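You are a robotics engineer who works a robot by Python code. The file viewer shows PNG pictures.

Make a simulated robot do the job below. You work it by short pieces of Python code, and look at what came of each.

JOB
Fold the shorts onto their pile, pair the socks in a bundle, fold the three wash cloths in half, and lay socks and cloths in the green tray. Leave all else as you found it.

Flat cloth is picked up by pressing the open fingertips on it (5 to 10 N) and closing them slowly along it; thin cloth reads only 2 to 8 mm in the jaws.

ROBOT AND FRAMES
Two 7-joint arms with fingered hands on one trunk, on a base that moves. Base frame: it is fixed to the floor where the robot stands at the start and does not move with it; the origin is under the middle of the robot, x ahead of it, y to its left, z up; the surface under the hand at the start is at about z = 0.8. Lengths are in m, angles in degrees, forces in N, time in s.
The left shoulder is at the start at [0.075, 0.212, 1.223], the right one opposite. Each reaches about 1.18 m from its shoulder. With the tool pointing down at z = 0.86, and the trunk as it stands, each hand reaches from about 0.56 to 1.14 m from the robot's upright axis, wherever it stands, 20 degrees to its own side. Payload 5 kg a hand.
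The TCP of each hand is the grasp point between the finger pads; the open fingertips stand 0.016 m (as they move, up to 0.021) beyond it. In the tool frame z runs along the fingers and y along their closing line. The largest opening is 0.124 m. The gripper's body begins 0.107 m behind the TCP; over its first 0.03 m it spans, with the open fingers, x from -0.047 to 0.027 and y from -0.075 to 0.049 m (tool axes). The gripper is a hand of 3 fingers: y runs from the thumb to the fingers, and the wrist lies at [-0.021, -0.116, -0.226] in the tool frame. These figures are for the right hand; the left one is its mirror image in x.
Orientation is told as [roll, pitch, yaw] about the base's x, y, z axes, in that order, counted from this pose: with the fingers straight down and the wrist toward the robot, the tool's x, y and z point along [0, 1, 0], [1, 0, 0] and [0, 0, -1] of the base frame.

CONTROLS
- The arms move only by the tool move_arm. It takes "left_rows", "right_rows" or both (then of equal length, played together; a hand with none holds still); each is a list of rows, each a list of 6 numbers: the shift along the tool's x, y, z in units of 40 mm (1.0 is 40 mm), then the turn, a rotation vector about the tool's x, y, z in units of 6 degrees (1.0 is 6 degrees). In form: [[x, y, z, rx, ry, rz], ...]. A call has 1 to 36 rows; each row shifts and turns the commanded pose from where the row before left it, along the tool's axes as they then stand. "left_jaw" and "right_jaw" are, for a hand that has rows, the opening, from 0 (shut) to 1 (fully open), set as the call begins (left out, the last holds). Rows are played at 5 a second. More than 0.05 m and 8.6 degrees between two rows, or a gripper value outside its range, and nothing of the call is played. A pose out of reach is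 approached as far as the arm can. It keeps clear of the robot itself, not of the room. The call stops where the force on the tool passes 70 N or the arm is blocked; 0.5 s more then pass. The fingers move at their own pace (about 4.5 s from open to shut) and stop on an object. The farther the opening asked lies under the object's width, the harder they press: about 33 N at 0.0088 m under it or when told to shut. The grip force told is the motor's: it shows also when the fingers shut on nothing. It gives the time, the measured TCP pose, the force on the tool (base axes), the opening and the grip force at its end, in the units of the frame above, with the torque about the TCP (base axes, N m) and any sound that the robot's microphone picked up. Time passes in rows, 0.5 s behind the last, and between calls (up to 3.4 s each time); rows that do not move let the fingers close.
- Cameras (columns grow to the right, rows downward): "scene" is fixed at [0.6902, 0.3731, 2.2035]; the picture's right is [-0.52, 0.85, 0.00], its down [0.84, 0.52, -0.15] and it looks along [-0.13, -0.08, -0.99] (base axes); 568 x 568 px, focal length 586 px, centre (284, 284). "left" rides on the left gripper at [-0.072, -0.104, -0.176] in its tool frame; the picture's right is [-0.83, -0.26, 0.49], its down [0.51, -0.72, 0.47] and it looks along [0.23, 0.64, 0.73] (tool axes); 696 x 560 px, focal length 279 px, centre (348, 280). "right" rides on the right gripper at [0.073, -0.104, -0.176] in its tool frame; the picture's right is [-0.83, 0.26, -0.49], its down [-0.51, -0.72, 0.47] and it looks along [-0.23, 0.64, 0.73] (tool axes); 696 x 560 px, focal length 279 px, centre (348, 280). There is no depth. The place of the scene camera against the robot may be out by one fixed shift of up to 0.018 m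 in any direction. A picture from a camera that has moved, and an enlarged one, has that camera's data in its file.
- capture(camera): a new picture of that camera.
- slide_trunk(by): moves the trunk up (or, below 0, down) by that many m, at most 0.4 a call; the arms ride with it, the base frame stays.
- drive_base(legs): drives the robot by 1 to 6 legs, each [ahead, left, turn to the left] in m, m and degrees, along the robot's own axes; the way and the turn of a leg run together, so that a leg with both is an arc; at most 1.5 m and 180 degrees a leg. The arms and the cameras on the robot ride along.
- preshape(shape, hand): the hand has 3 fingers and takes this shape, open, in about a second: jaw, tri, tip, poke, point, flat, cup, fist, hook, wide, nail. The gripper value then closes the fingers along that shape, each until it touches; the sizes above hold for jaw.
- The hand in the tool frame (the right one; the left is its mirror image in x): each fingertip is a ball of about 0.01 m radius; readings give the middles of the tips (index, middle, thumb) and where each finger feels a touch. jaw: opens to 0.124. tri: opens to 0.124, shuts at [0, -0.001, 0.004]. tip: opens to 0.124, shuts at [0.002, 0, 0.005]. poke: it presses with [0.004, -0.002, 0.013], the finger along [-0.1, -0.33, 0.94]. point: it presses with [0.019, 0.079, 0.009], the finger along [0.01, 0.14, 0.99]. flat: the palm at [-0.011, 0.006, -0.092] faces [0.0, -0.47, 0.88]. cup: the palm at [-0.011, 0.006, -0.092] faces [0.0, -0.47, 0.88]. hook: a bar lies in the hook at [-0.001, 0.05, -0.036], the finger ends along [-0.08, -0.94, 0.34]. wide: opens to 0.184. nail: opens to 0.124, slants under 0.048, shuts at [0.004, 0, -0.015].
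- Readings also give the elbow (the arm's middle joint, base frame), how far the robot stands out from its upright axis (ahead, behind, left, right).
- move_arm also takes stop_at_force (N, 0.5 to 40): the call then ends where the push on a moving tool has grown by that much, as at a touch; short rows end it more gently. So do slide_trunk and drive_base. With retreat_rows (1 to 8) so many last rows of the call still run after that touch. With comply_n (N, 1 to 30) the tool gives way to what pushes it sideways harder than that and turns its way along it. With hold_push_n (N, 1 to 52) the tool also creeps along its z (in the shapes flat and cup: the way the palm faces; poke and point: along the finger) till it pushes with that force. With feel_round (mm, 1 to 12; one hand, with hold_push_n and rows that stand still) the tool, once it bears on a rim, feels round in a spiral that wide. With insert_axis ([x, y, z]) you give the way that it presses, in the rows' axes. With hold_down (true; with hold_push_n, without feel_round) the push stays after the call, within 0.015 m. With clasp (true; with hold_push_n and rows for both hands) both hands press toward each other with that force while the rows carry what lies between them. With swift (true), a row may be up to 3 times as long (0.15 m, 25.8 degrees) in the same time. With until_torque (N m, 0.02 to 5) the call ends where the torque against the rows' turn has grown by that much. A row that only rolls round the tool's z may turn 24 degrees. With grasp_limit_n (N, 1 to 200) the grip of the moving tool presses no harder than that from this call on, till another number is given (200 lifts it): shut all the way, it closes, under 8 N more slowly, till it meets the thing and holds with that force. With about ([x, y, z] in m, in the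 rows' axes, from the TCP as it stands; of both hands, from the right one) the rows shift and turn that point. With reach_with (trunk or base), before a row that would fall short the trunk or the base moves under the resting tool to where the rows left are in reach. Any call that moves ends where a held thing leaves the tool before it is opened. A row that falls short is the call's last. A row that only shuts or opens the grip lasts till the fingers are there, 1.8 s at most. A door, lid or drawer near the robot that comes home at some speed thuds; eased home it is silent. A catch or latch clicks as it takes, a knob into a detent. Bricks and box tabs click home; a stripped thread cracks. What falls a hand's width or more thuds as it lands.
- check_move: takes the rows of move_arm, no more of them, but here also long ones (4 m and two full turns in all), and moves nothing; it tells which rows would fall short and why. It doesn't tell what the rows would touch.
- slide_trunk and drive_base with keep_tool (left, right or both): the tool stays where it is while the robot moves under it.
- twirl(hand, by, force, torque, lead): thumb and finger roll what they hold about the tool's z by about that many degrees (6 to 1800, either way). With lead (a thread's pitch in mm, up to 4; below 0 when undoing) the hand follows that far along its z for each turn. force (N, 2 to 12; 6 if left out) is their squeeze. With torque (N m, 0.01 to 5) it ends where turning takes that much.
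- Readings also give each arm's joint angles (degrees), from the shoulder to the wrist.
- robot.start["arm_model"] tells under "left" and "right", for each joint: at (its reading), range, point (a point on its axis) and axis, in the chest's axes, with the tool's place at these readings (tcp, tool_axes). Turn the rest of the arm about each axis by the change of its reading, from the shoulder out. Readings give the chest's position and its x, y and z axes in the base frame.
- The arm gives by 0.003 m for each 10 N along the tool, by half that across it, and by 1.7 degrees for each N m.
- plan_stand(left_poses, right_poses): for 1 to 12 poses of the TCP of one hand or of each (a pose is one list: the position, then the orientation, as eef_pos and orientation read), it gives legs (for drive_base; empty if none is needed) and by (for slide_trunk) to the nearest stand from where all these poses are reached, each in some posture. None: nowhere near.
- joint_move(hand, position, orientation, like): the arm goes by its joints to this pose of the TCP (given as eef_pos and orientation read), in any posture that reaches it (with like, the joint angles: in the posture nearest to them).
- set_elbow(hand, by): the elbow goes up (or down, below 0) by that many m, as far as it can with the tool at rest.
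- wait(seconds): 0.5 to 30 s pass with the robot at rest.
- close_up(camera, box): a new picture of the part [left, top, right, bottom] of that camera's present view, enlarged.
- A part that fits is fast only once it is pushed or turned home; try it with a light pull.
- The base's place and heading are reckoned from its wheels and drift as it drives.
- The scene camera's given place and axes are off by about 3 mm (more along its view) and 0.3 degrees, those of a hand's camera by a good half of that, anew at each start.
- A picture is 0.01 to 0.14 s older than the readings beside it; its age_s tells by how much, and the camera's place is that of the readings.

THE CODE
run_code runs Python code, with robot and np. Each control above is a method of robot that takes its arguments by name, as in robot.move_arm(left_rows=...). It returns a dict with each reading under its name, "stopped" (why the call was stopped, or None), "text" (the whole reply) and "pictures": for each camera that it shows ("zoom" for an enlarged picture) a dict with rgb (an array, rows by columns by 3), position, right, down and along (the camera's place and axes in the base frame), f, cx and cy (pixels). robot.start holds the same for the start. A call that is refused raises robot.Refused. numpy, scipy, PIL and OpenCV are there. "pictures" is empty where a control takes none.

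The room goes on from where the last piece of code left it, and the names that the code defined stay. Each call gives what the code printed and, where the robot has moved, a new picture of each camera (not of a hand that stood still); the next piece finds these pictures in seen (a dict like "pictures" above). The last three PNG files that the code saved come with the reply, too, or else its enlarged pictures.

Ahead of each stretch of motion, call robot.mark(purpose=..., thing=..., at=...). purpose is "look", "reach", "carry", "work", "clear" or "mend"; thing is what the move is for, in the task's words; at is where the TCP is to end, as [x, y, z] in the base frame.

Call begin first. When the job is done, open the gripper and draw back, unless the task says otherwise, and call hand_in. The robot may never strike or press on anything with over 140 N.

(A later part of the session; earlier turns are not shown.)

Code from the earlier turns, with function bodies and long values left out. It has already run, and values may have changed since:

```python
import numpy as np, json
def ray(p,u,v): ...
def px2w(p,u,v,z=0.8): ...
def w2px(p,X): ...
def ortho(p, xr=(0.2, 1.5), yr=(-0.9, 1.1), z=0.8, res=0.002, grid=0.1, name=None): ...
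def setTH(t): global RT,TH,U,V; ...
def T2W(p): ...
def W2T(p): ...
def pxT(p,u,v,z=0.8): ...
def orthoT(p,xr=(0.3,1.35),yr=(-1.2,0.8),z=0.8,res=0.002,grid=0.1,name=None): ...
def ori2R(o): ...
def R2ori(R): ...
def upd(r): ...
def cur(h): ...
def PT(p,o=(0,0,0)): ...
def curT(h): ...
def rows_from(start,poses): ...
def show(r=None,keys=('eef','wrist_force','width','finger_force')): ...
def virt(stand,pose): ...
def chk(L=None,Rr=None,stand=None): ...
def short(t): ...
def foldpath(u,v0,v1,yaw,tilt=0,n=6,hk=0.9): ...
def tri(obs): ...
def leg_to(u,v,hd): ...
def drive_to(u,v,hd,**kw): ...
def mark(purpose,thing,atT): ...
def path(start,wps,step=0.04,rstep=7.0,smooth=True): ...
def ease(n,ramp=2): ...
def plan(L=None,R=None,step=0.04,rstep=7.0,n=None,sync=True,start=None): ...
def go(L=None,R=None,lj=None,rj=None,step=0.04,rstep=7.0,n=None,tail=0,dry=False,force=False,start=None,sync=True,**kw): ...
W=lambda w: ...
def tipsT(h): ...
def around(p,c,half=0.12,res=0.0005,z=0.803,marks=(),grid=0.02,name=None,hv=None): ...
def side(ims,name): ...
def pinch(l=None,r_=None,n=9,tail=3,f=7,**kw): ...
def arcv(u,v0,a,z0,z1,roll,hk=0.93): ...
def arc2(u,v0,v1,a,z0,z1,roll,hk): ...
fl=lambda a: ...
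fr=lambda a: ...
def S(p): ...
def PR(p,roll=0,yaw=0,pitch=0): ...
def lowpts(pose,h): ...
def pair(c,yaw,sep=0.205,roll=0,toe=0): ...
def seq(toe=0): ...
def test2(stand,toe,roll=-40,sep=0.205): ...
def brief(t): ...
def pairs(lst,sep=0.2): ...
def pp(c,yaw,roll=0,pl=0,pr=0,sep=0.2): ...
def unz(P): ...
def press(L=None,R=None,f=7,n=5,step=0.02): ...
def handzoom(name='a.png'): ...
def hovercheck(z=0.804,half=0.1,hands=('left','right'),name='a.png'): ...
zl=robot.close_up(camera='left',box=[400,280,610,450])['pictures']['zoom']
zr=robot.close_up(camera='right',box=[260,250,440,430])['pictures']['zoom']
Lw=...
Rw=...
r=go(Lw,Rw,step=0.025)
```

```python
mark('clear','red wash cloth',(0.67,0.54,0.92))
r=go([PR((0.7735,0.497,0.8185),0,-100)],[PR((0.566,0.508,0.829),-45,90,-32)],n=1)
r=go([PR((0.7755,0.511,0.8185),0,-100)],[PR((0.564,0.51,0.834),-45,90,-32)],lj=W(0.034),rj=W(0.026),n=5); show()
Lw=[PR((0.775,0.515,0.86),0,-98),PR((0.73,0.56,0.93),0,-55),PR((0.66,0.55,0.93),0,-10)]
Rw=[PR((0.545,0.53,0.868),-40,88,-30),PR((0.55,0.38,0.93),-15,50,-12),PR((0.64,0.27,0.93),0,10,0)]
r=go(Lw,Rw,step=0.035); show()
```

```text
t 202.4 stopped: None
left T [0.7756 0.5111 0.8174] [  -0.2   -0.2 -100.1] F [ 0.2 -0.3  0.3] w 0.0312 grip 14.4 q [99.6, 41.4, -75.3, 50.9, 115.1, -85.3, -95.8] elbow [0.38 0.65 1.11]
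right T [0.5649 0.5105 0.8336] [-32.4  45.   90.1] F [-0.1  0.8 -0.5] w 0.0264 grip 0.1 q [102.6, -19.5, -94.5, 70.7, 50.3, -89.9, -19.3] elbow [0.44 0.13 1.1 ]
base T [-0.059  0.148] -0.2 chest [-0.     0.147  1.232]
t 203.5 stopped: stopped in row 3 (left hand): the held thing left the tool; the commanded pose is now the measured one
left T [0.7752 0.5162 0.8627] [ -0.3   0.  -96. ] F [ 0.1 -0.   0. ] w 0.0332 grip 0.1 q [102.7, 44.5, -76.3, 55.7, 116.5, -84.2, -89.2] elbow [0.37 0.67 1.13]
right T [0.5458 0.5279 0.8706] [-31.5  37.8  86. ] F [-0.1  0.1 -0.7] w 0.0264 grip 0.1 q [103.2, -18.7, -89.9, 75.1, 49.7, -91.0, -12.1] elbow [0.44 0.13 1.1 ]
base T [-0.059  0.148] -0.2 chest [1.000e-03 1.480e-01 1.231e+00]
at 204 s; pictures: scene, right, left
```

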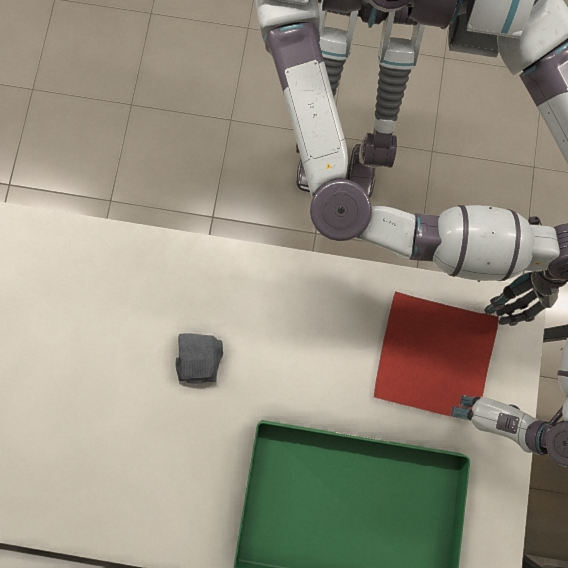

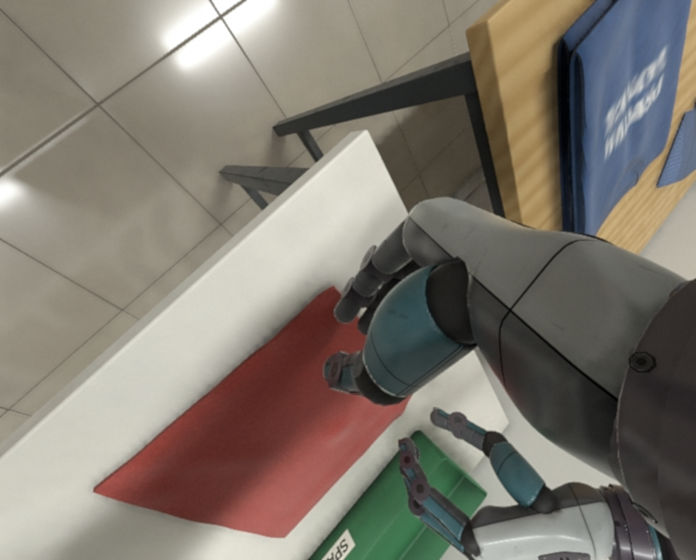

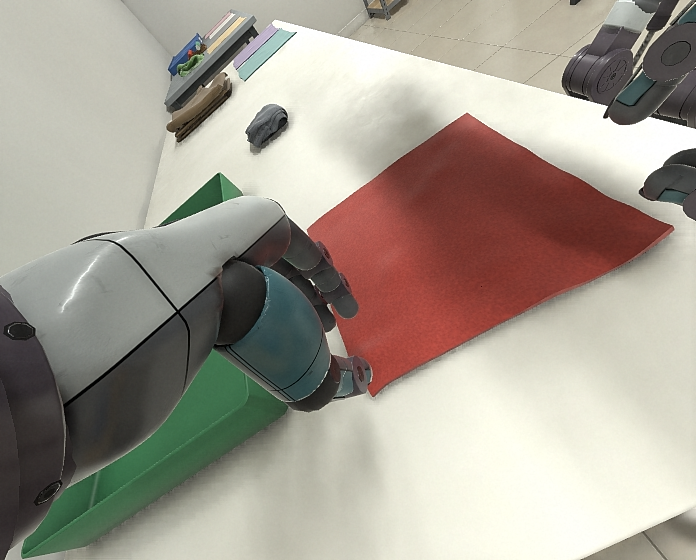

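```python
P23=dict(seen)
zs=S(robot.close_up(camera='scene',box=[360,275,520,435])['pictures']['zoom'])
side([orthoT(p,xr=(0.48,0.86),yr=(0.22,0.6),res=0.0008,grid=0.02,z=0.804) for p in (zs,P23['left'],P23['right'])],'a.png')
for nm,uv in dict(nr=(395.5,291.5),fr=(374.5,397.5),nl=(498.5,316)).items(): print(nm,pxT(S(P23['scene']),*uv,0.804))
for nm,uv in dict(nr=(467,113),fr=(307,229),nl=(674,227),fl=(373,396)).items(): print('L',nm,pxT(P23['left'],*uv,0.804))
```

```text
nr [0.52859631 0.30610483 0.804     ]
fr [0.7854153  0.29119445 0.804     ]
nl [0.54718985 0.55740949 0.804     ]
L nr [0.52693328 0.30112955 0.804     ]
L fr [0.78585258 0.28615501 0.804     ]
L nl [0.54326271 0.55297354 0.804     ]
L fl [0.79433335 0.54193192 0.804     ]
at 204 s; pictures: a.png
```

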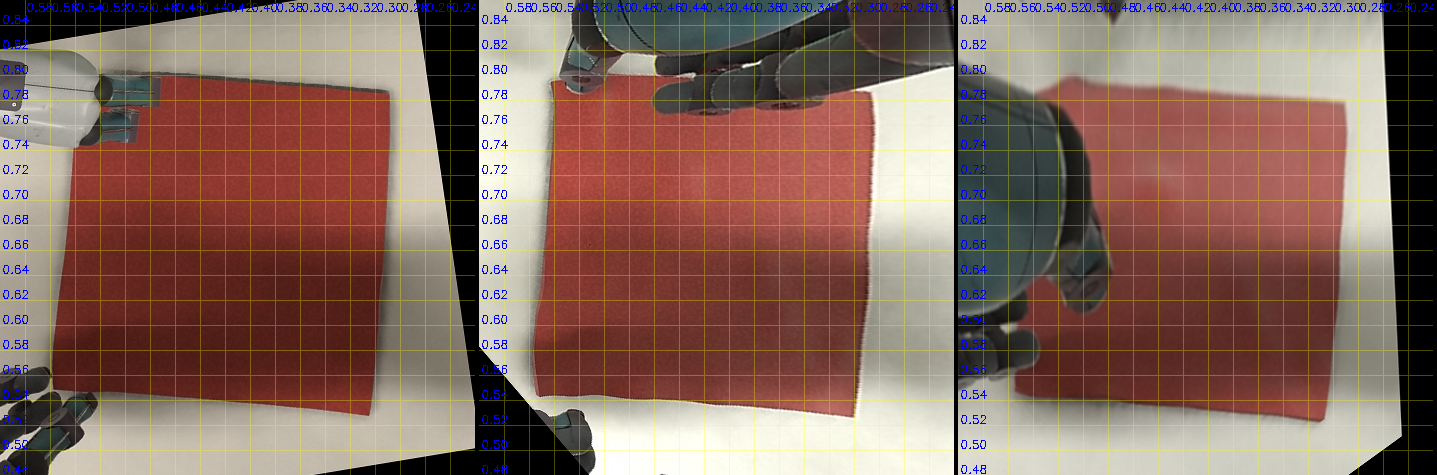

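```python
mark('reach','red wash cloth',(0.769,0.415,0.817))
Lw=[PR((0.772,0.46,0.868),0,-95),PR((0.769,0.415,0.845),0,-93.4)]
Rw=[PR((0.55,0.47,0.872),-15,87,-12),PR((0.555,0.428,0.842),0,86.6)]
r=go(Lw,Rw,lj=W(0.05),rj=W(0.05),step=0.03); show()
hovercheck(half=0.15)
```

```text
t 205.8 stopped: None
left T [0.7682 0.4153 0.8448] [ -0.2   0.2 -93.7] F [0.4 0.1 0.3] w 0.0492 grip 0.1 q [100.3, 42.5, -76.1, 65.4, 113.4, -76.1, -78.0] elbow [0.38 0.66 1.11]
right T [0.5549 0.428  0.8429] [-0.1 -0.1 86.5] F [ 0.6 -0.2  0.4] w 0.0488 grip 0.1 q [94.2, 10.6, -79.5, 93.5, 71.2, -59.9, -8.2] elbow [ 0.46 -0.12  1.03]
base T [-0.059  0.148] -0.2 chest [0.    0.148 1.231]
at 206 s; pictures: scene, right, left, a.png
```

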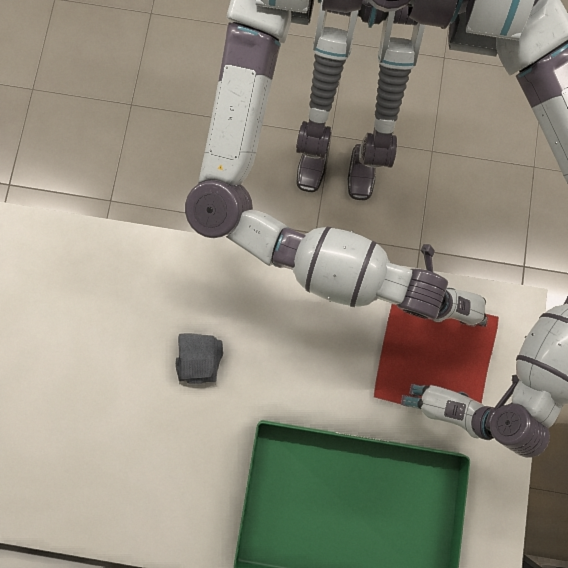

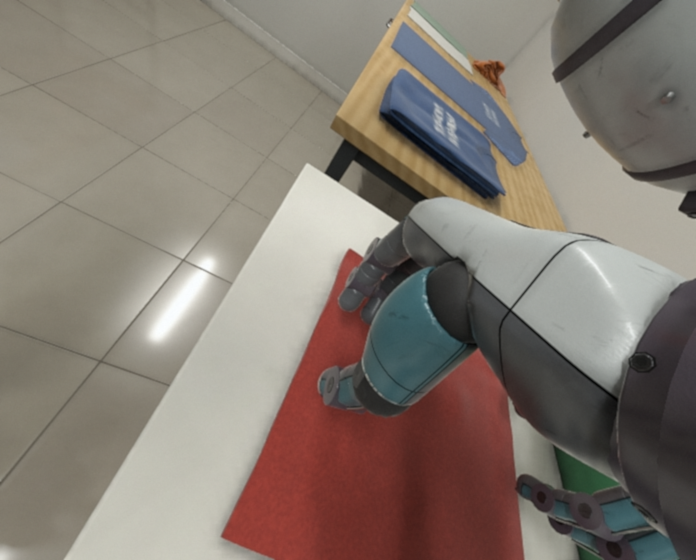

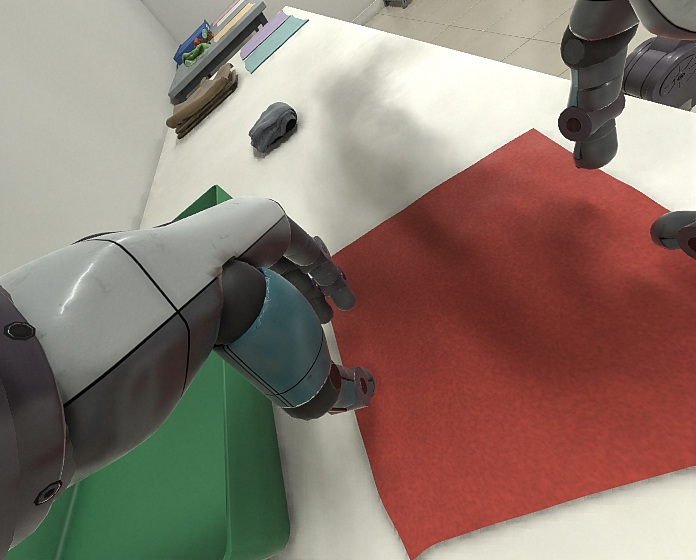

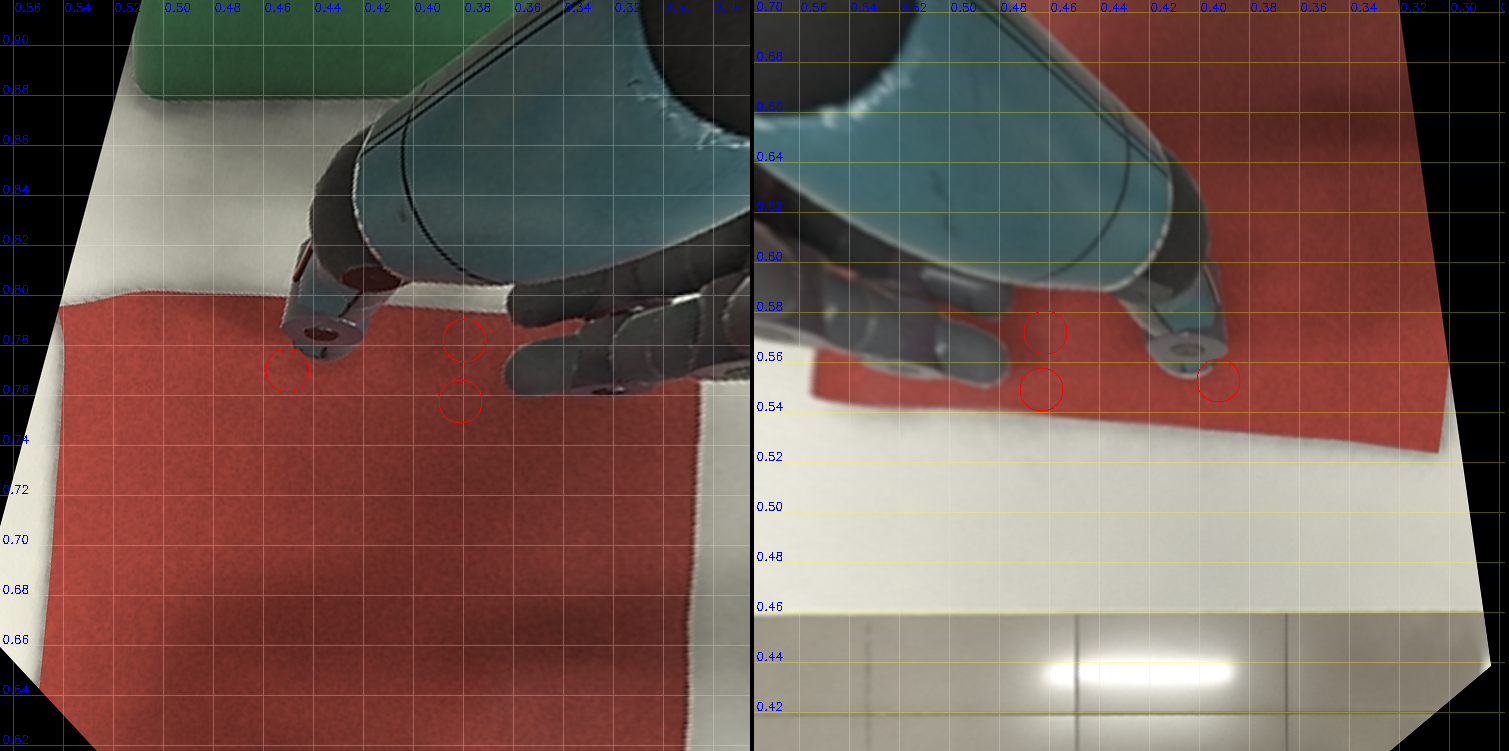

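```python
r=press([PR((0.769,0.415,0.824),0,-93.4)],[PR((0.556,0.429,0.821),0,86.6)],n=5)
r=pinch(0,0,n=9,tail=3); show(); print(r['left_fingertips'],r['right_fingertips'])
mark('work','red wash cloth',(0.825,0.44,0.825))
Lw=[PR((0.772,0.412,0.89),0,-93),PR((0.80,0.37,0.955),0,-91),PR((0.824,0.315,0.955),-5,-90)]
Rw=[PR((0.559,0.424,0.887),0,87),PR((0.587,0.375,0.952),0,89),PR((0.611,0.315,0.952),-5,90)]
r=go(Lw,Rw,step=0.025); show()
```

```text
t 213.6 stopped: None
left T [0.77   0.4142 0.8195] [  0.6  -0.1 -93.2] F [1.2 0.2 7.2] w 0.0 grip 32.8 q [99.0, 42.1, -76.9, 64.4, 113.7, -73.6, -79.7] elbow [0.38 0.66 1.1 ]
right T [0.5547 0.4289 0.8169] [-0.2 -0.1 86.6] F [-0.6  0.6  5.7] w 0.0 grip 33.5 q [92.6, 10.4, -80.2, 92.1, 70.1, -58.5, -9.4] elbow [ 0.45 -0.11  1.02]
base T [-0.059  0.148] -0.2 chest [-1.00e-03  1.47e-01  1.23e+00]
>> left_mean force: [1.03, 0.53, 7.23]
>> right_mean force: [-0.62, -0.66, 7.18]
[[-0.0083, 0.0046, 0.0041], [0.0121, 0.0029, 0.0049], [-0.0037, -0.0152, 0.0037]] [[0.0085, 0.0035, 0.0053], [-0.0169, 0.003, 0.0034], [-0.0008, -0.0157, 0.0045]]
t 216.2 stopped: None
left T [0.8245 0.3157 0.9504] [ -0.4  -4.9 -89.7] F [-0.2 -0.4 -0.1] w 0.0 grip 32.4 q [107.5, 33.4, -74.6, 58.9, 116.3, -76.9, -69.6] elbow [0.43 0.6  1.15]
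right T [0.6125 0.3152 0.9486] [ 0.3  5.  90.2] F [0.4 0.4 0.2] w 0.0 grip 33.3 q [102.2, 18.5, -73.2, 94.1, 85.3, -71.9, -18.8] elbow [ 0.47 -0.18  1.1 ]
base T [-0.059  0.148] -0.2 chest [-0.     0.147  1.23 ]
at 216 s; pictures: scene, right, left
```

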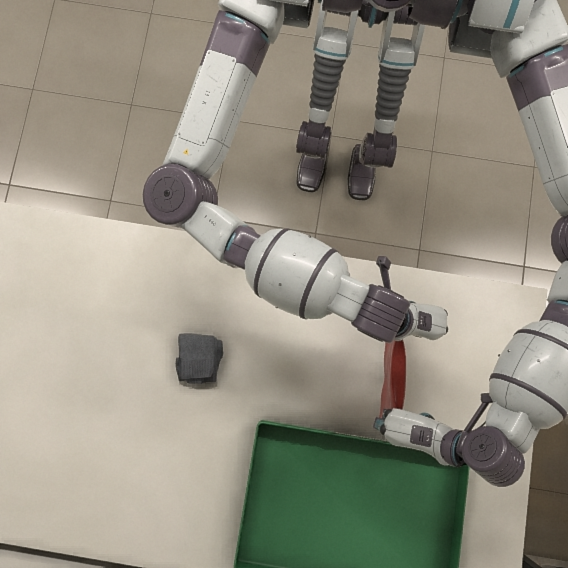

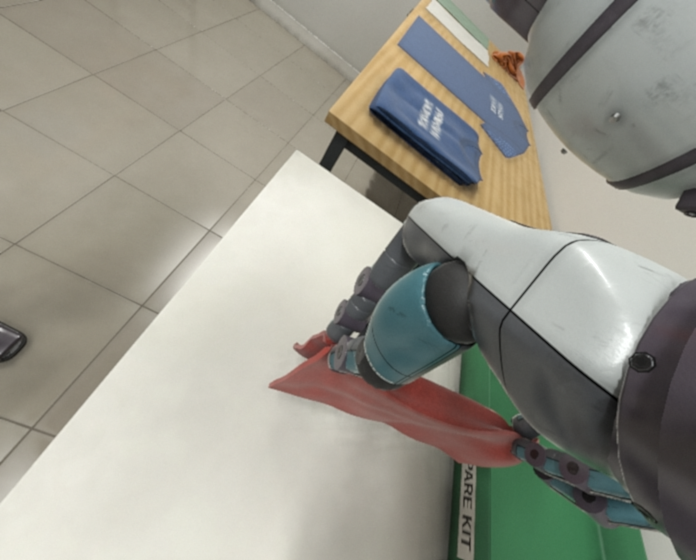

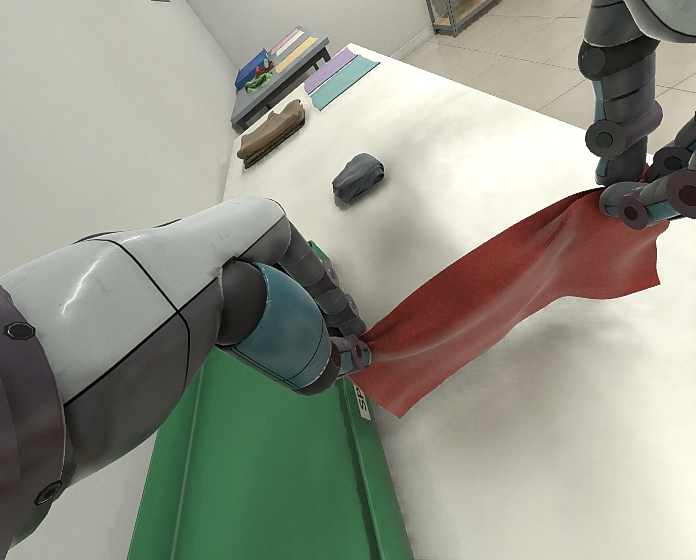

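```python
def lay_rows(uL,uR,pts,yl=-90,yr=90,pl=0,pr=0,dzR=-0.002):
    return [PR((uL,v,z),ro,yl,pl) for v,z,ro in pts],[PR((uR,v,z+dzR),ro,yr,pr) for v,z,ro in pts]
Lw,Rw=lay_rows(0.819,0.606,[(0.345,0.915,-15),(0.39,0.872,-27),(0.435,0.84,-36),(0.465,0.83,-38)])
r=go(Lw,Rw,step=0.02,rstep=5); show()
```

```text
12 rows: left hand would fall short: row 11, 12 (row 11: the arm is stretched; short by 0.014 m and 1.0 degrees; the last pose is in reach with the trunk moved by -0.05 m; with reach_with the robot looks for a place from which the rows are in reach)
Traceback (most recent call last):
  File "code87", line 5, in <module>
    r=go(Lw,Rw,step=0.02,rstep=5); show()
  File "code13", line 38, in go
    if not dry: raise RuntimeError('not moved')
                ^^^^^^^^^^^^^^^^^^^^^^^^^^^^^^^
RuntimeError: not moved
at 218 s; pictures: scene
```

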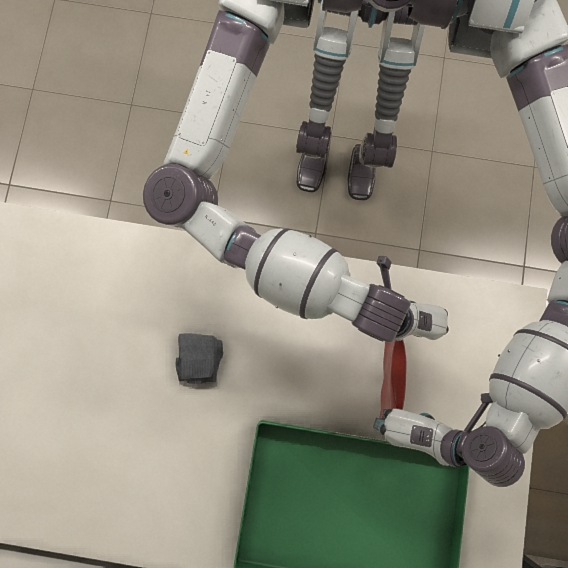

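```python
Lw,Rw=lay_rows(0.819,0.606,[(0.345,0.915,-14),(0.39,0.872,-25),(0.432,0.84,-33),(0.46,0.83,-35)],pl=-10,pr=-3)
r=go(Lw,Rw,step=0.02,rstep=5); show()
```

```text
t 220.8 stopped: None
left T [0.8192 0.4594 0.8291] [ 10.2 -35.3 -90.3] F [-0.5 -0.1  0.3] w 0.0 grip 32.6 q [88.1, 36.9, -55.0, 38.5, 137.0, -83.0, -106.6] elbow [0.37 0.62 1.03]
right T [0.6064 0.4599 0.8275] [-2.8 35.2 89.9] F [ 0.2  0.5 -0.5] w 0.0 grip 32.8 q [104.9, -13.2, -89.4, 60.4, 74.9, -84.3, -17.3] elbow [0.46 0.08 1.11]
base T [-0.059  0.148] -0.2 chest [-0.     0.148  1.23 ]
at 221 s; pictures: scene, right, left
```

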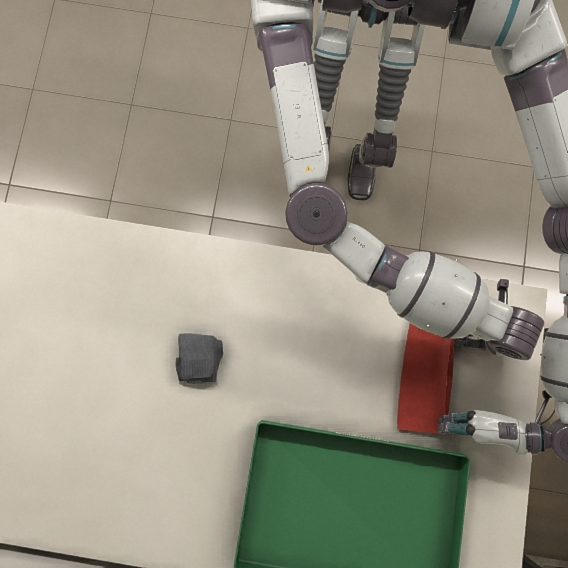

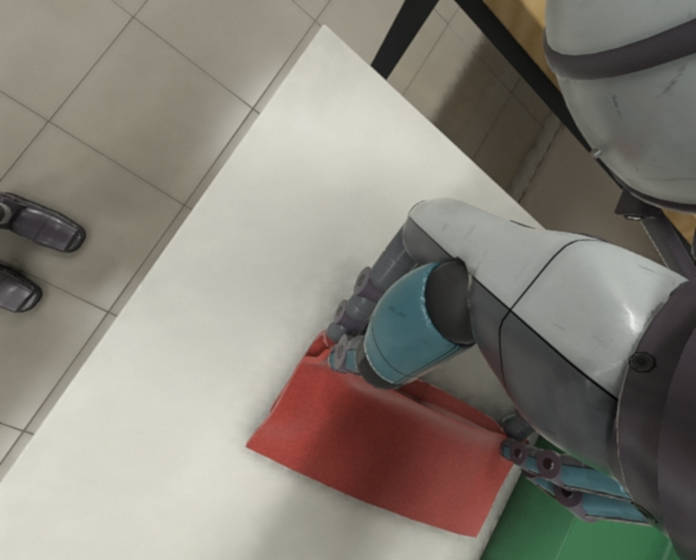

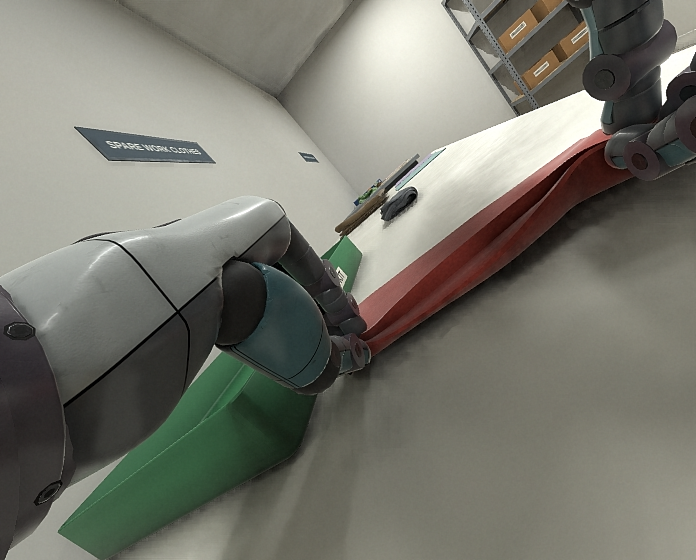

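```python
def go_on(L=None,R=None,**kw):
    "a withdrawal; goes on to the last pose if the cloth sliding off the open fingers ends the call"
    r=go(L,R,**kw)
    if r['stopped'] and 'left the tool' in r['stopped']:
        print('resumed after:',r['stopped'])
        def rest(w,h):
            if not w: return None
            p=cur(h)[0]; i=int(np.argmin([np.linalg.norm(q-p) for q,_ in w]))
            return w[min(i+1,len(w)-1):]
        kw.pop('n',None); r=go(rest(L,'left'),rest(R,'right'),**kw)
    return r
mark('clear','red wash cloth',(0.76,0.45,0.98))
Lw,Rw=lay_rows(0.819,0.606,[(0.461,0.833,-35)],pl=-10,pr=-3)
r=go(Lw,Rw,lj=W(0.034),rj=W(0.034),n=4,tail=3)
Lw=[PR((0.812,0.485,0.865),-32,-90,-10),PR((0.78,0.50,0.93),-15,-88,-5),PR((0.76,0.45,0.98),0,-85)]
Rw=[PR((0.604,0.485,0.863),-32,90,-3),PR((0.59,0.42,0.93),-15,85),PR((0.58,0.25,0.98),0,75)]
r=go_on(Lw,Rw,step=0.035); show()
```

```text
t 225.0 stopped: None
left T [0.7611 0.4504 0.9809] [  0.1   0.  -84.8] F [0.3 0.2 0.4] w 0.0346 grip 0.0 q [106.8, 49.0, -71.8, 72.9, 112.9, -79.4, -64.1] elbow [0.35 0.7  1.16]
right T [0.5808 0.2491 0.9796] [-0.3 -0.2 75.3] F [0.1 0.7 0.2] w 0.0338 grip 0.0 q [102.2, 30.9, -72.4, 110.2, 78.9, -65.9, 0.8] elbow [ 0.43 -0.28  1.11]
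base T [-0.059  0.148] -0.2 chest [-0.     0.147  1.23 ]
at 225 s; pictures: scene, right, left
```

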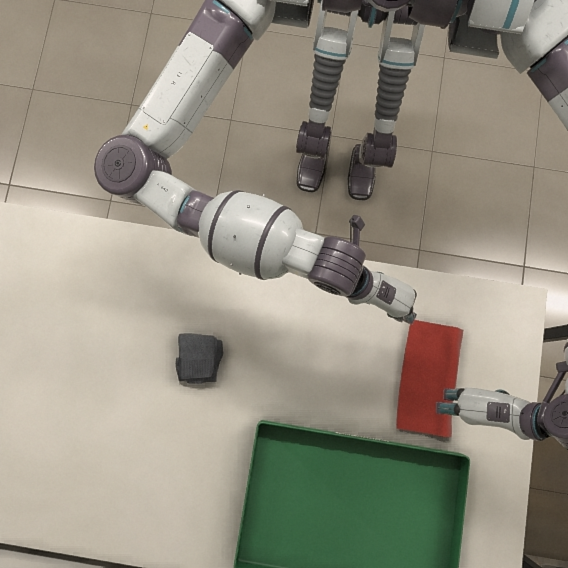

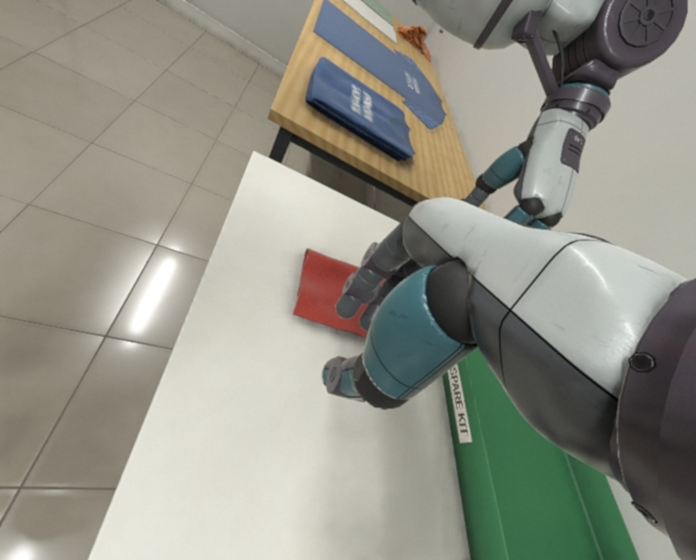

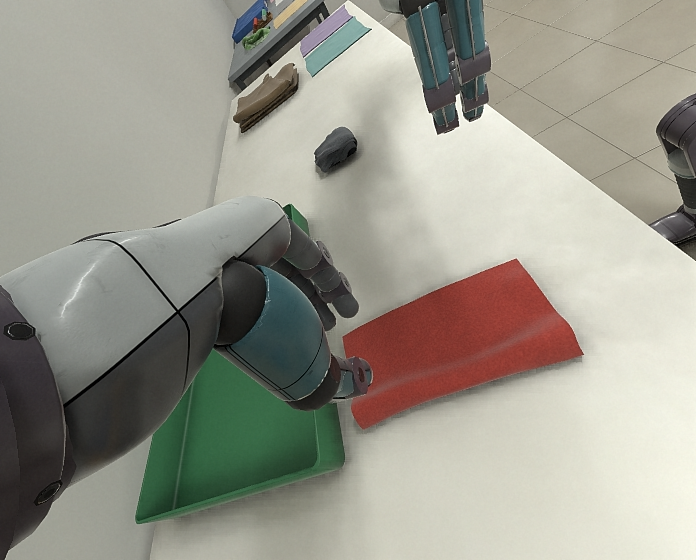

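```python
P24=dict(seen)
zs=S(robot.close_up(camera='scene',box=[365,310,500,445])['pictures']['zoom'])
zl=robot.close_up(camera='left',box=[330,240,600,450])['pictures']['zoom']
zr=robot.close_up(camera='right',box=[270,235,386,335])['pictures']['zoom']
side([orthoT(zs,xr=(0.56,0.88),yr=(0.3,0.55),res=0.0006,grid=0.02,z=0.81),zl['rgb']],'a.png'); side([zr['rgb'],zs['rgb']],'b.png')
```

```text
at 225 s; pictures: a.png, b.png
```

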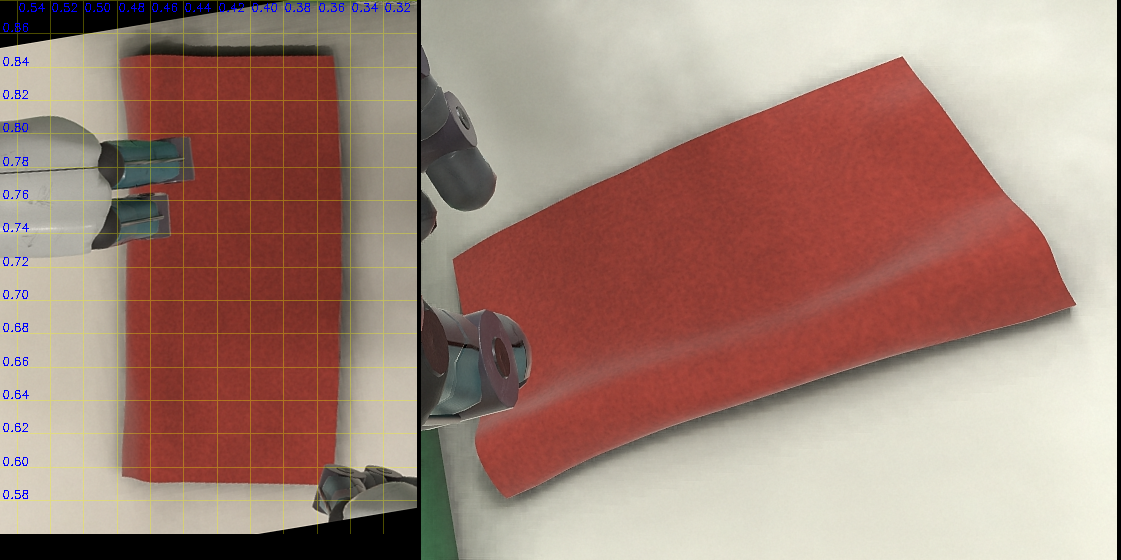

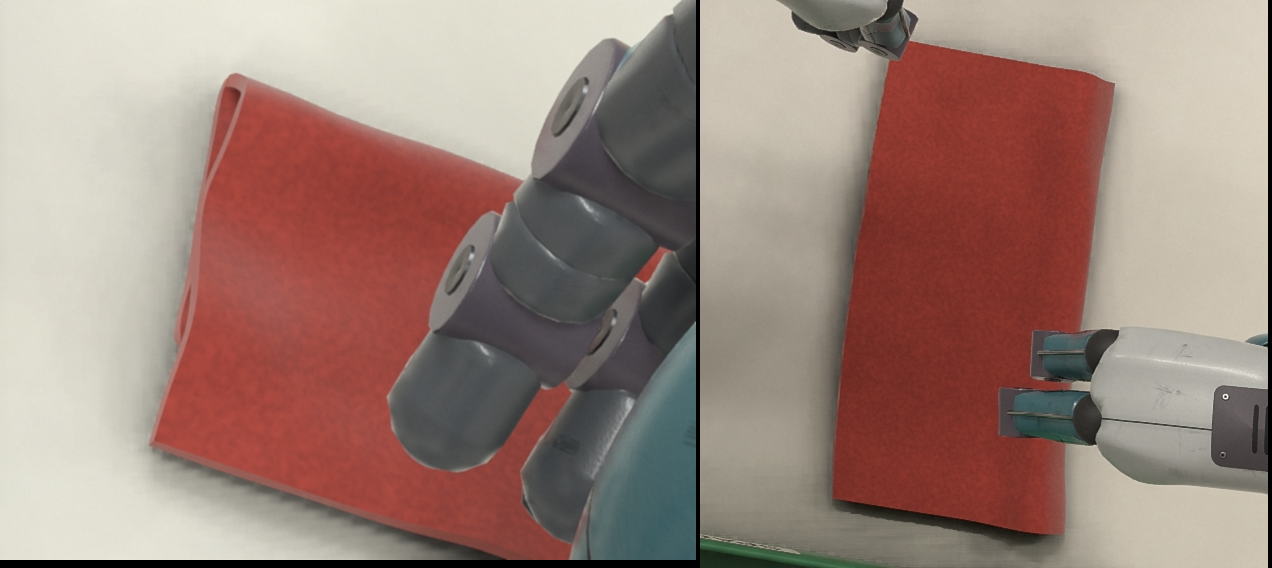

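```python
print('open corner',pxT(zr,150,445,0.804),'loop',pxT(zr,178,345,0.804),'fold',pxT(zr,235,78,0.812))
print('L fold',pxT(zl,1075-421,305,0.808),pxT(zl,508-421,497,0.808),'open',pxT(zl,902-421,57,0.806),pxT(zl,453-421,260,0.806))
mark('mend','red wash cloth',(0.822,0.458,0.82))
Lw=[PR((0.81,0.458,0.88),-4,-90),PR((0.821,0.457,0.848),-4,-90)]
Rw=[PR((0.605,0.43,0.885),-4,88),PR((0.612,0.458,0.846),-4,90)]
r=go(Lw,Rw,lj=W(0.046),rj=W(0.046),step=0.035); show()
hovercheck(z=0.81,half=0.12)
```

```text
open corner [0.58475125 0.34621104 0.804     ] loop [0.58762635 0.37664131 0.804     ] fold [0.58884902 0.46411647 0.812     ]
L fold [0.59446044 0.47730875 0.808     ] [0.8440784  0.47958206 0.808     ] open [0.58874333 0.34809648 0.806     ] [0.8499967  0.34891807 0.806     ]
t 227.4 stopped: None
left T [0.8209 0.456  0.8468] [ -0.1  -4.1 -90. ] F [-0.1 -0.3  0.2] w 0.0438 grip 0.0 q [100.5, 36.9, -71.6, 47.5, 115.6, -81.1, -86.2] elbow [0.4  0.62 1.11]
right T [0.611  0.4586 0.8454] [ 0.1  3.9 89.9] F [0.2 0.2 0.2] w 0.044 grip 0.1 q [98.2, 3.2, -80.0, 78.3, 78.8, -62.5, -19.3] elbow [ 0.47 -0.05  1.06]
base T [-0.059  0.148] -0.2 chest [0.    0.147 1.23 ]
at 227 s; pictures: scene, right, left, a.png
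```

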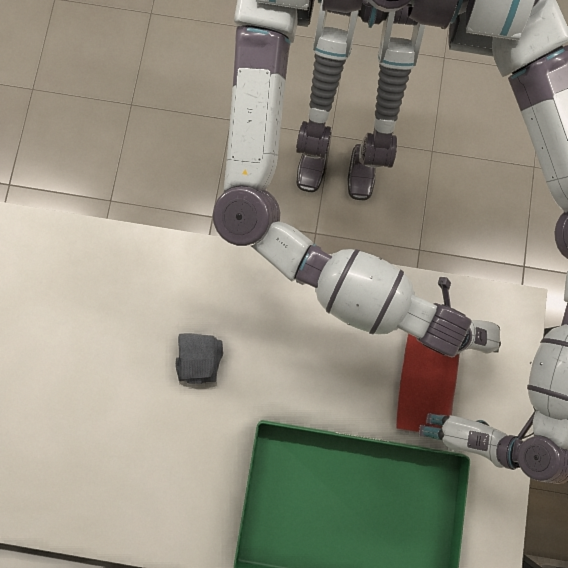

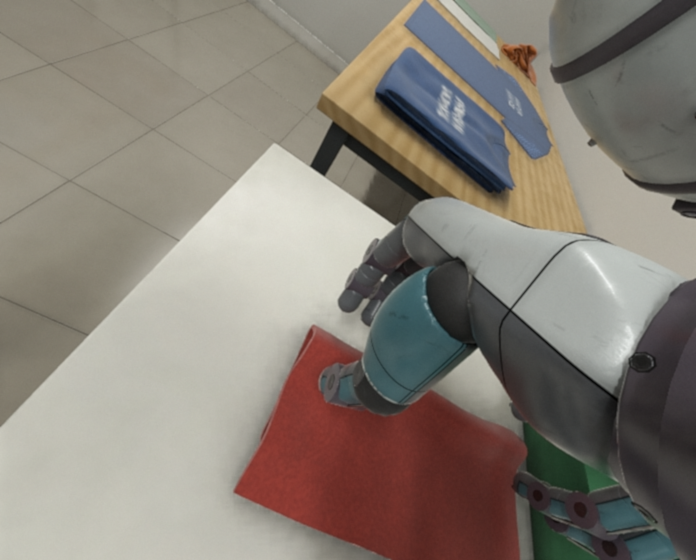

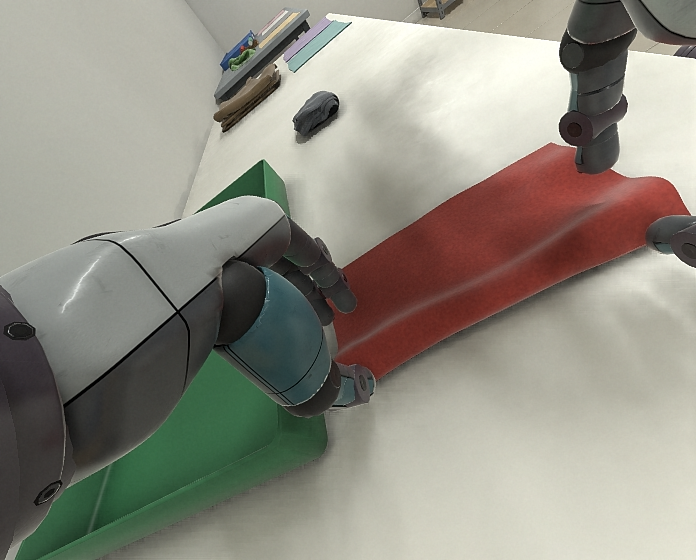

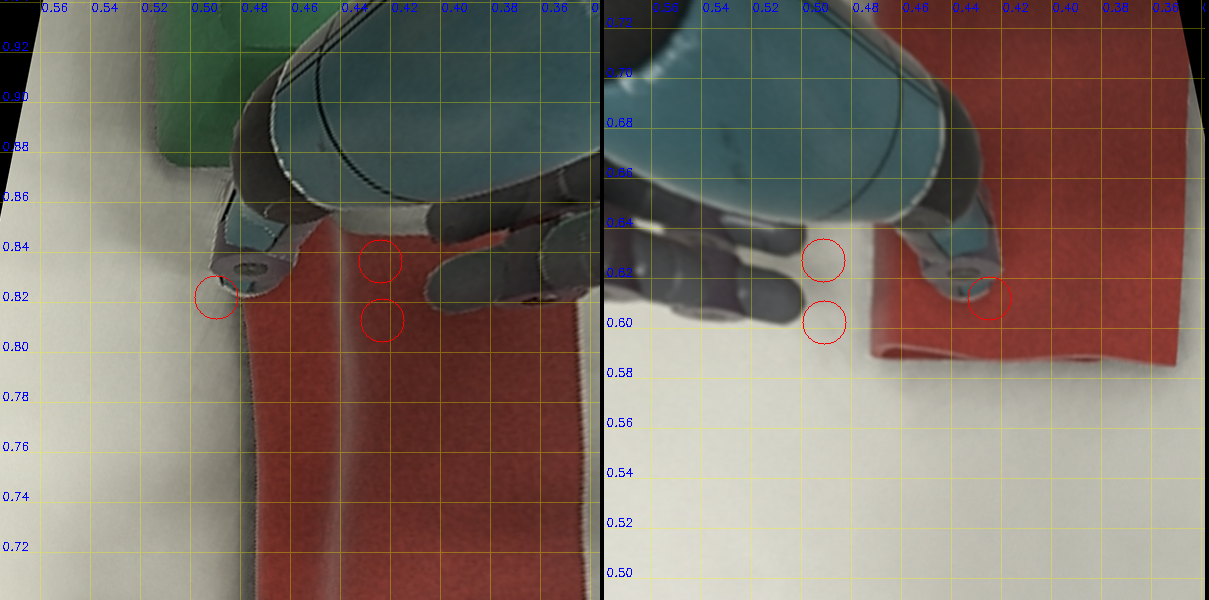

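```python
r=press([PR((0.821,0.457,0.825),-4,-90)],[PR((0.611,0.452,0.822),-4,90)],n=5); show()
r=pinch(-0.02,0.02,n=8,tail=3); show(); print(r['left_fingertips'],r['right_fingertips'])
handzoom()
```

```text
t 229.9 stopped: None
left T [0.8206 0.4566 0.8182] [  0.   -4.1 -90. ] F [0.7 1.5 6. ] w 0.046 grip 0.0 q [98.6, 35.7, -70.8, 45.2, 114.9, -80.3, -88.5] elbow [0.4  0.61 1.09]
right T [0.6108 0.4518 0.8146] [-0.   3.7 89.9] F [1.2 0.3 5.7] w 0.0444 grip 0.2 q [96.0, 3.8, -80.6, 77.7, 77.6, -60.9, -20.7] elbow [ 0.46 -0.06  1.04]
base T [-0.059  0.148] -0.2 chest [-1.000e-03  1.470e-01  1.231e+00]
>> left_mean force: [0.24, 0.67, 3.21]
>> left_touch: [-, -, [-0.004, -0.0392, 0.0164]]
>> right_mean force: [0.37, 0.57, 2.81]
>> right_touch: [[0.0141, 0.034, 0.0164], -, -]
t 232.6 stopped: None
left T [0.8208 0.4753 0.8199] [  0.2  -4.3 -90. ] F [ 0.1 -2.   7.2] w 0.0044 grip 32.8 q [98.6, 35.9, -69.9, 43.1, 114.9, -81.8, -90.4] elbow [0.4  0.61 1.09]
right T [0.6114 0.4708 0.8135] [-0.2  4.2 90.5] F [ 2.6 -0.8  6.8] w 0.0014 grip 33.4 q [96.1, 1.1, -80.7, 74.9, 77.4, -61.3, -21.6] elbow [ 0.46 -0.04  1.04]
base T [-0.059  0.148] -0.2 chest [-1.000e-03  1.470e-01  1.231e+00]
>> left_mean force: [0.37, -1.86, 8.13]
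>> right_mean force: [1.83, -0.34, 7.1]
[[-0.0105, 0.0138, 0.0049], [0.0146, 0.0104, 0.0053], [-0.0029, -0.0101, 0.003]] [[0.0089, 0.0014, 0.0038], [-0.0117, 0.0008, 0.0037], [0.0012, -0.0214, 0.0031]]
at 233 s; pictures: scene, right, left, a.png
```

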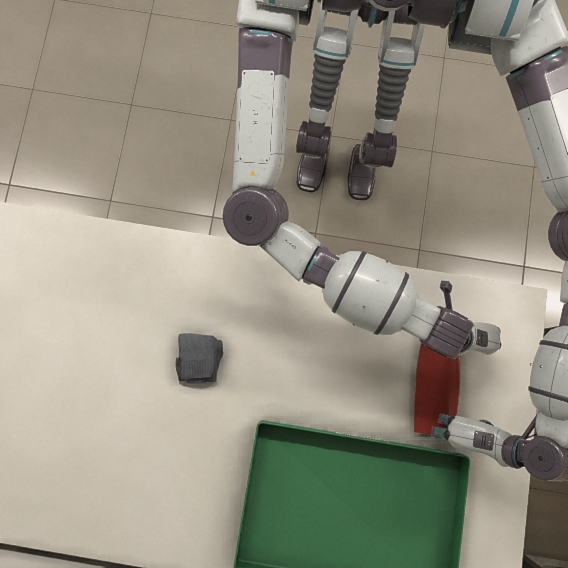

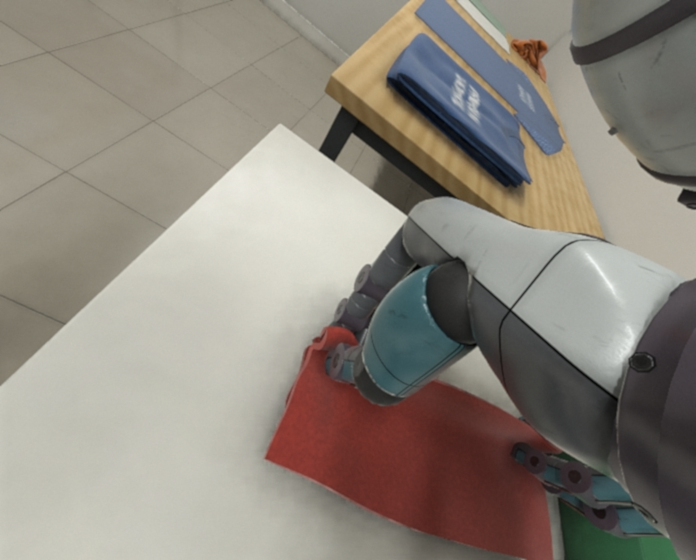

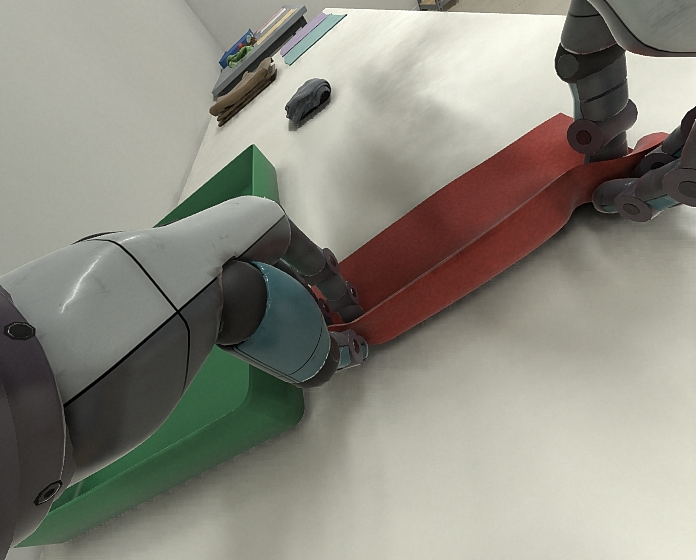

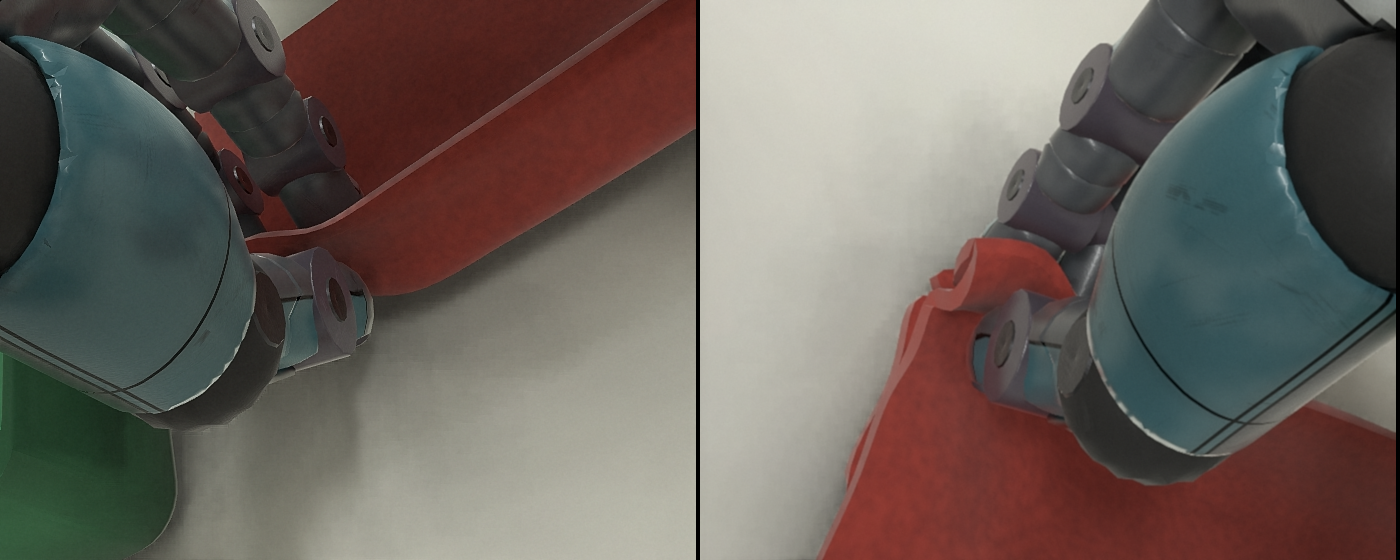

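```python
mark('mend','red wash cloth',(0.82,0.44,0.825))
Lw=[PR((0.82,0.46,0.885),-8,-90,-3),PR((0.819,0.40,0.93),-15,-90,-5),PR((0.819,0.33,0.925),-22,-90,-6)]
Rw=[PR((0.61,0.456,0.881),-8,90),PR((0.609,0.396,0.926),-15,90),PR((0.609,0.326,0.921),-22,90)]
r=go(Lw,Rw,step=0.025); show()
zl=robot.close_up(camera='left',box=[330,120,696,440])['pictures']['zoom']
zr=robot.close_up(camera='right',box=[230,300,420,460])['pictures']['zoom']
side([zl['rgb'],zr['rgb']],'a.png')
```

```text
t 235.3 stopped: None
left T [0.8192 0.331  0.9192] [  5.7 -21.7 -90. ] F [-2.2 -0.2  0. ] w 0.0022 grip 33.3 q [95.5, 37.9, -61.9, 61.4, 123.7, -71.3, -81.2] elbow [0.39 0.63 1.08]
right T [0.6087 0.3252 0.9159] [ 0.3 21.7 89.8] F [ 2.2  0.3 -0.5] w 0.0 grip 32.7 q [106.6, 10.6, -80.8, 87.4, 81.9, -81.5, -14.3] elbow [ 0.49 -0.12  1.13]
base T [-0.059  0.148] -0.2 chest [0.    0.147 1.231]
at 235 s; pictures: scene, right, left, a.png
```

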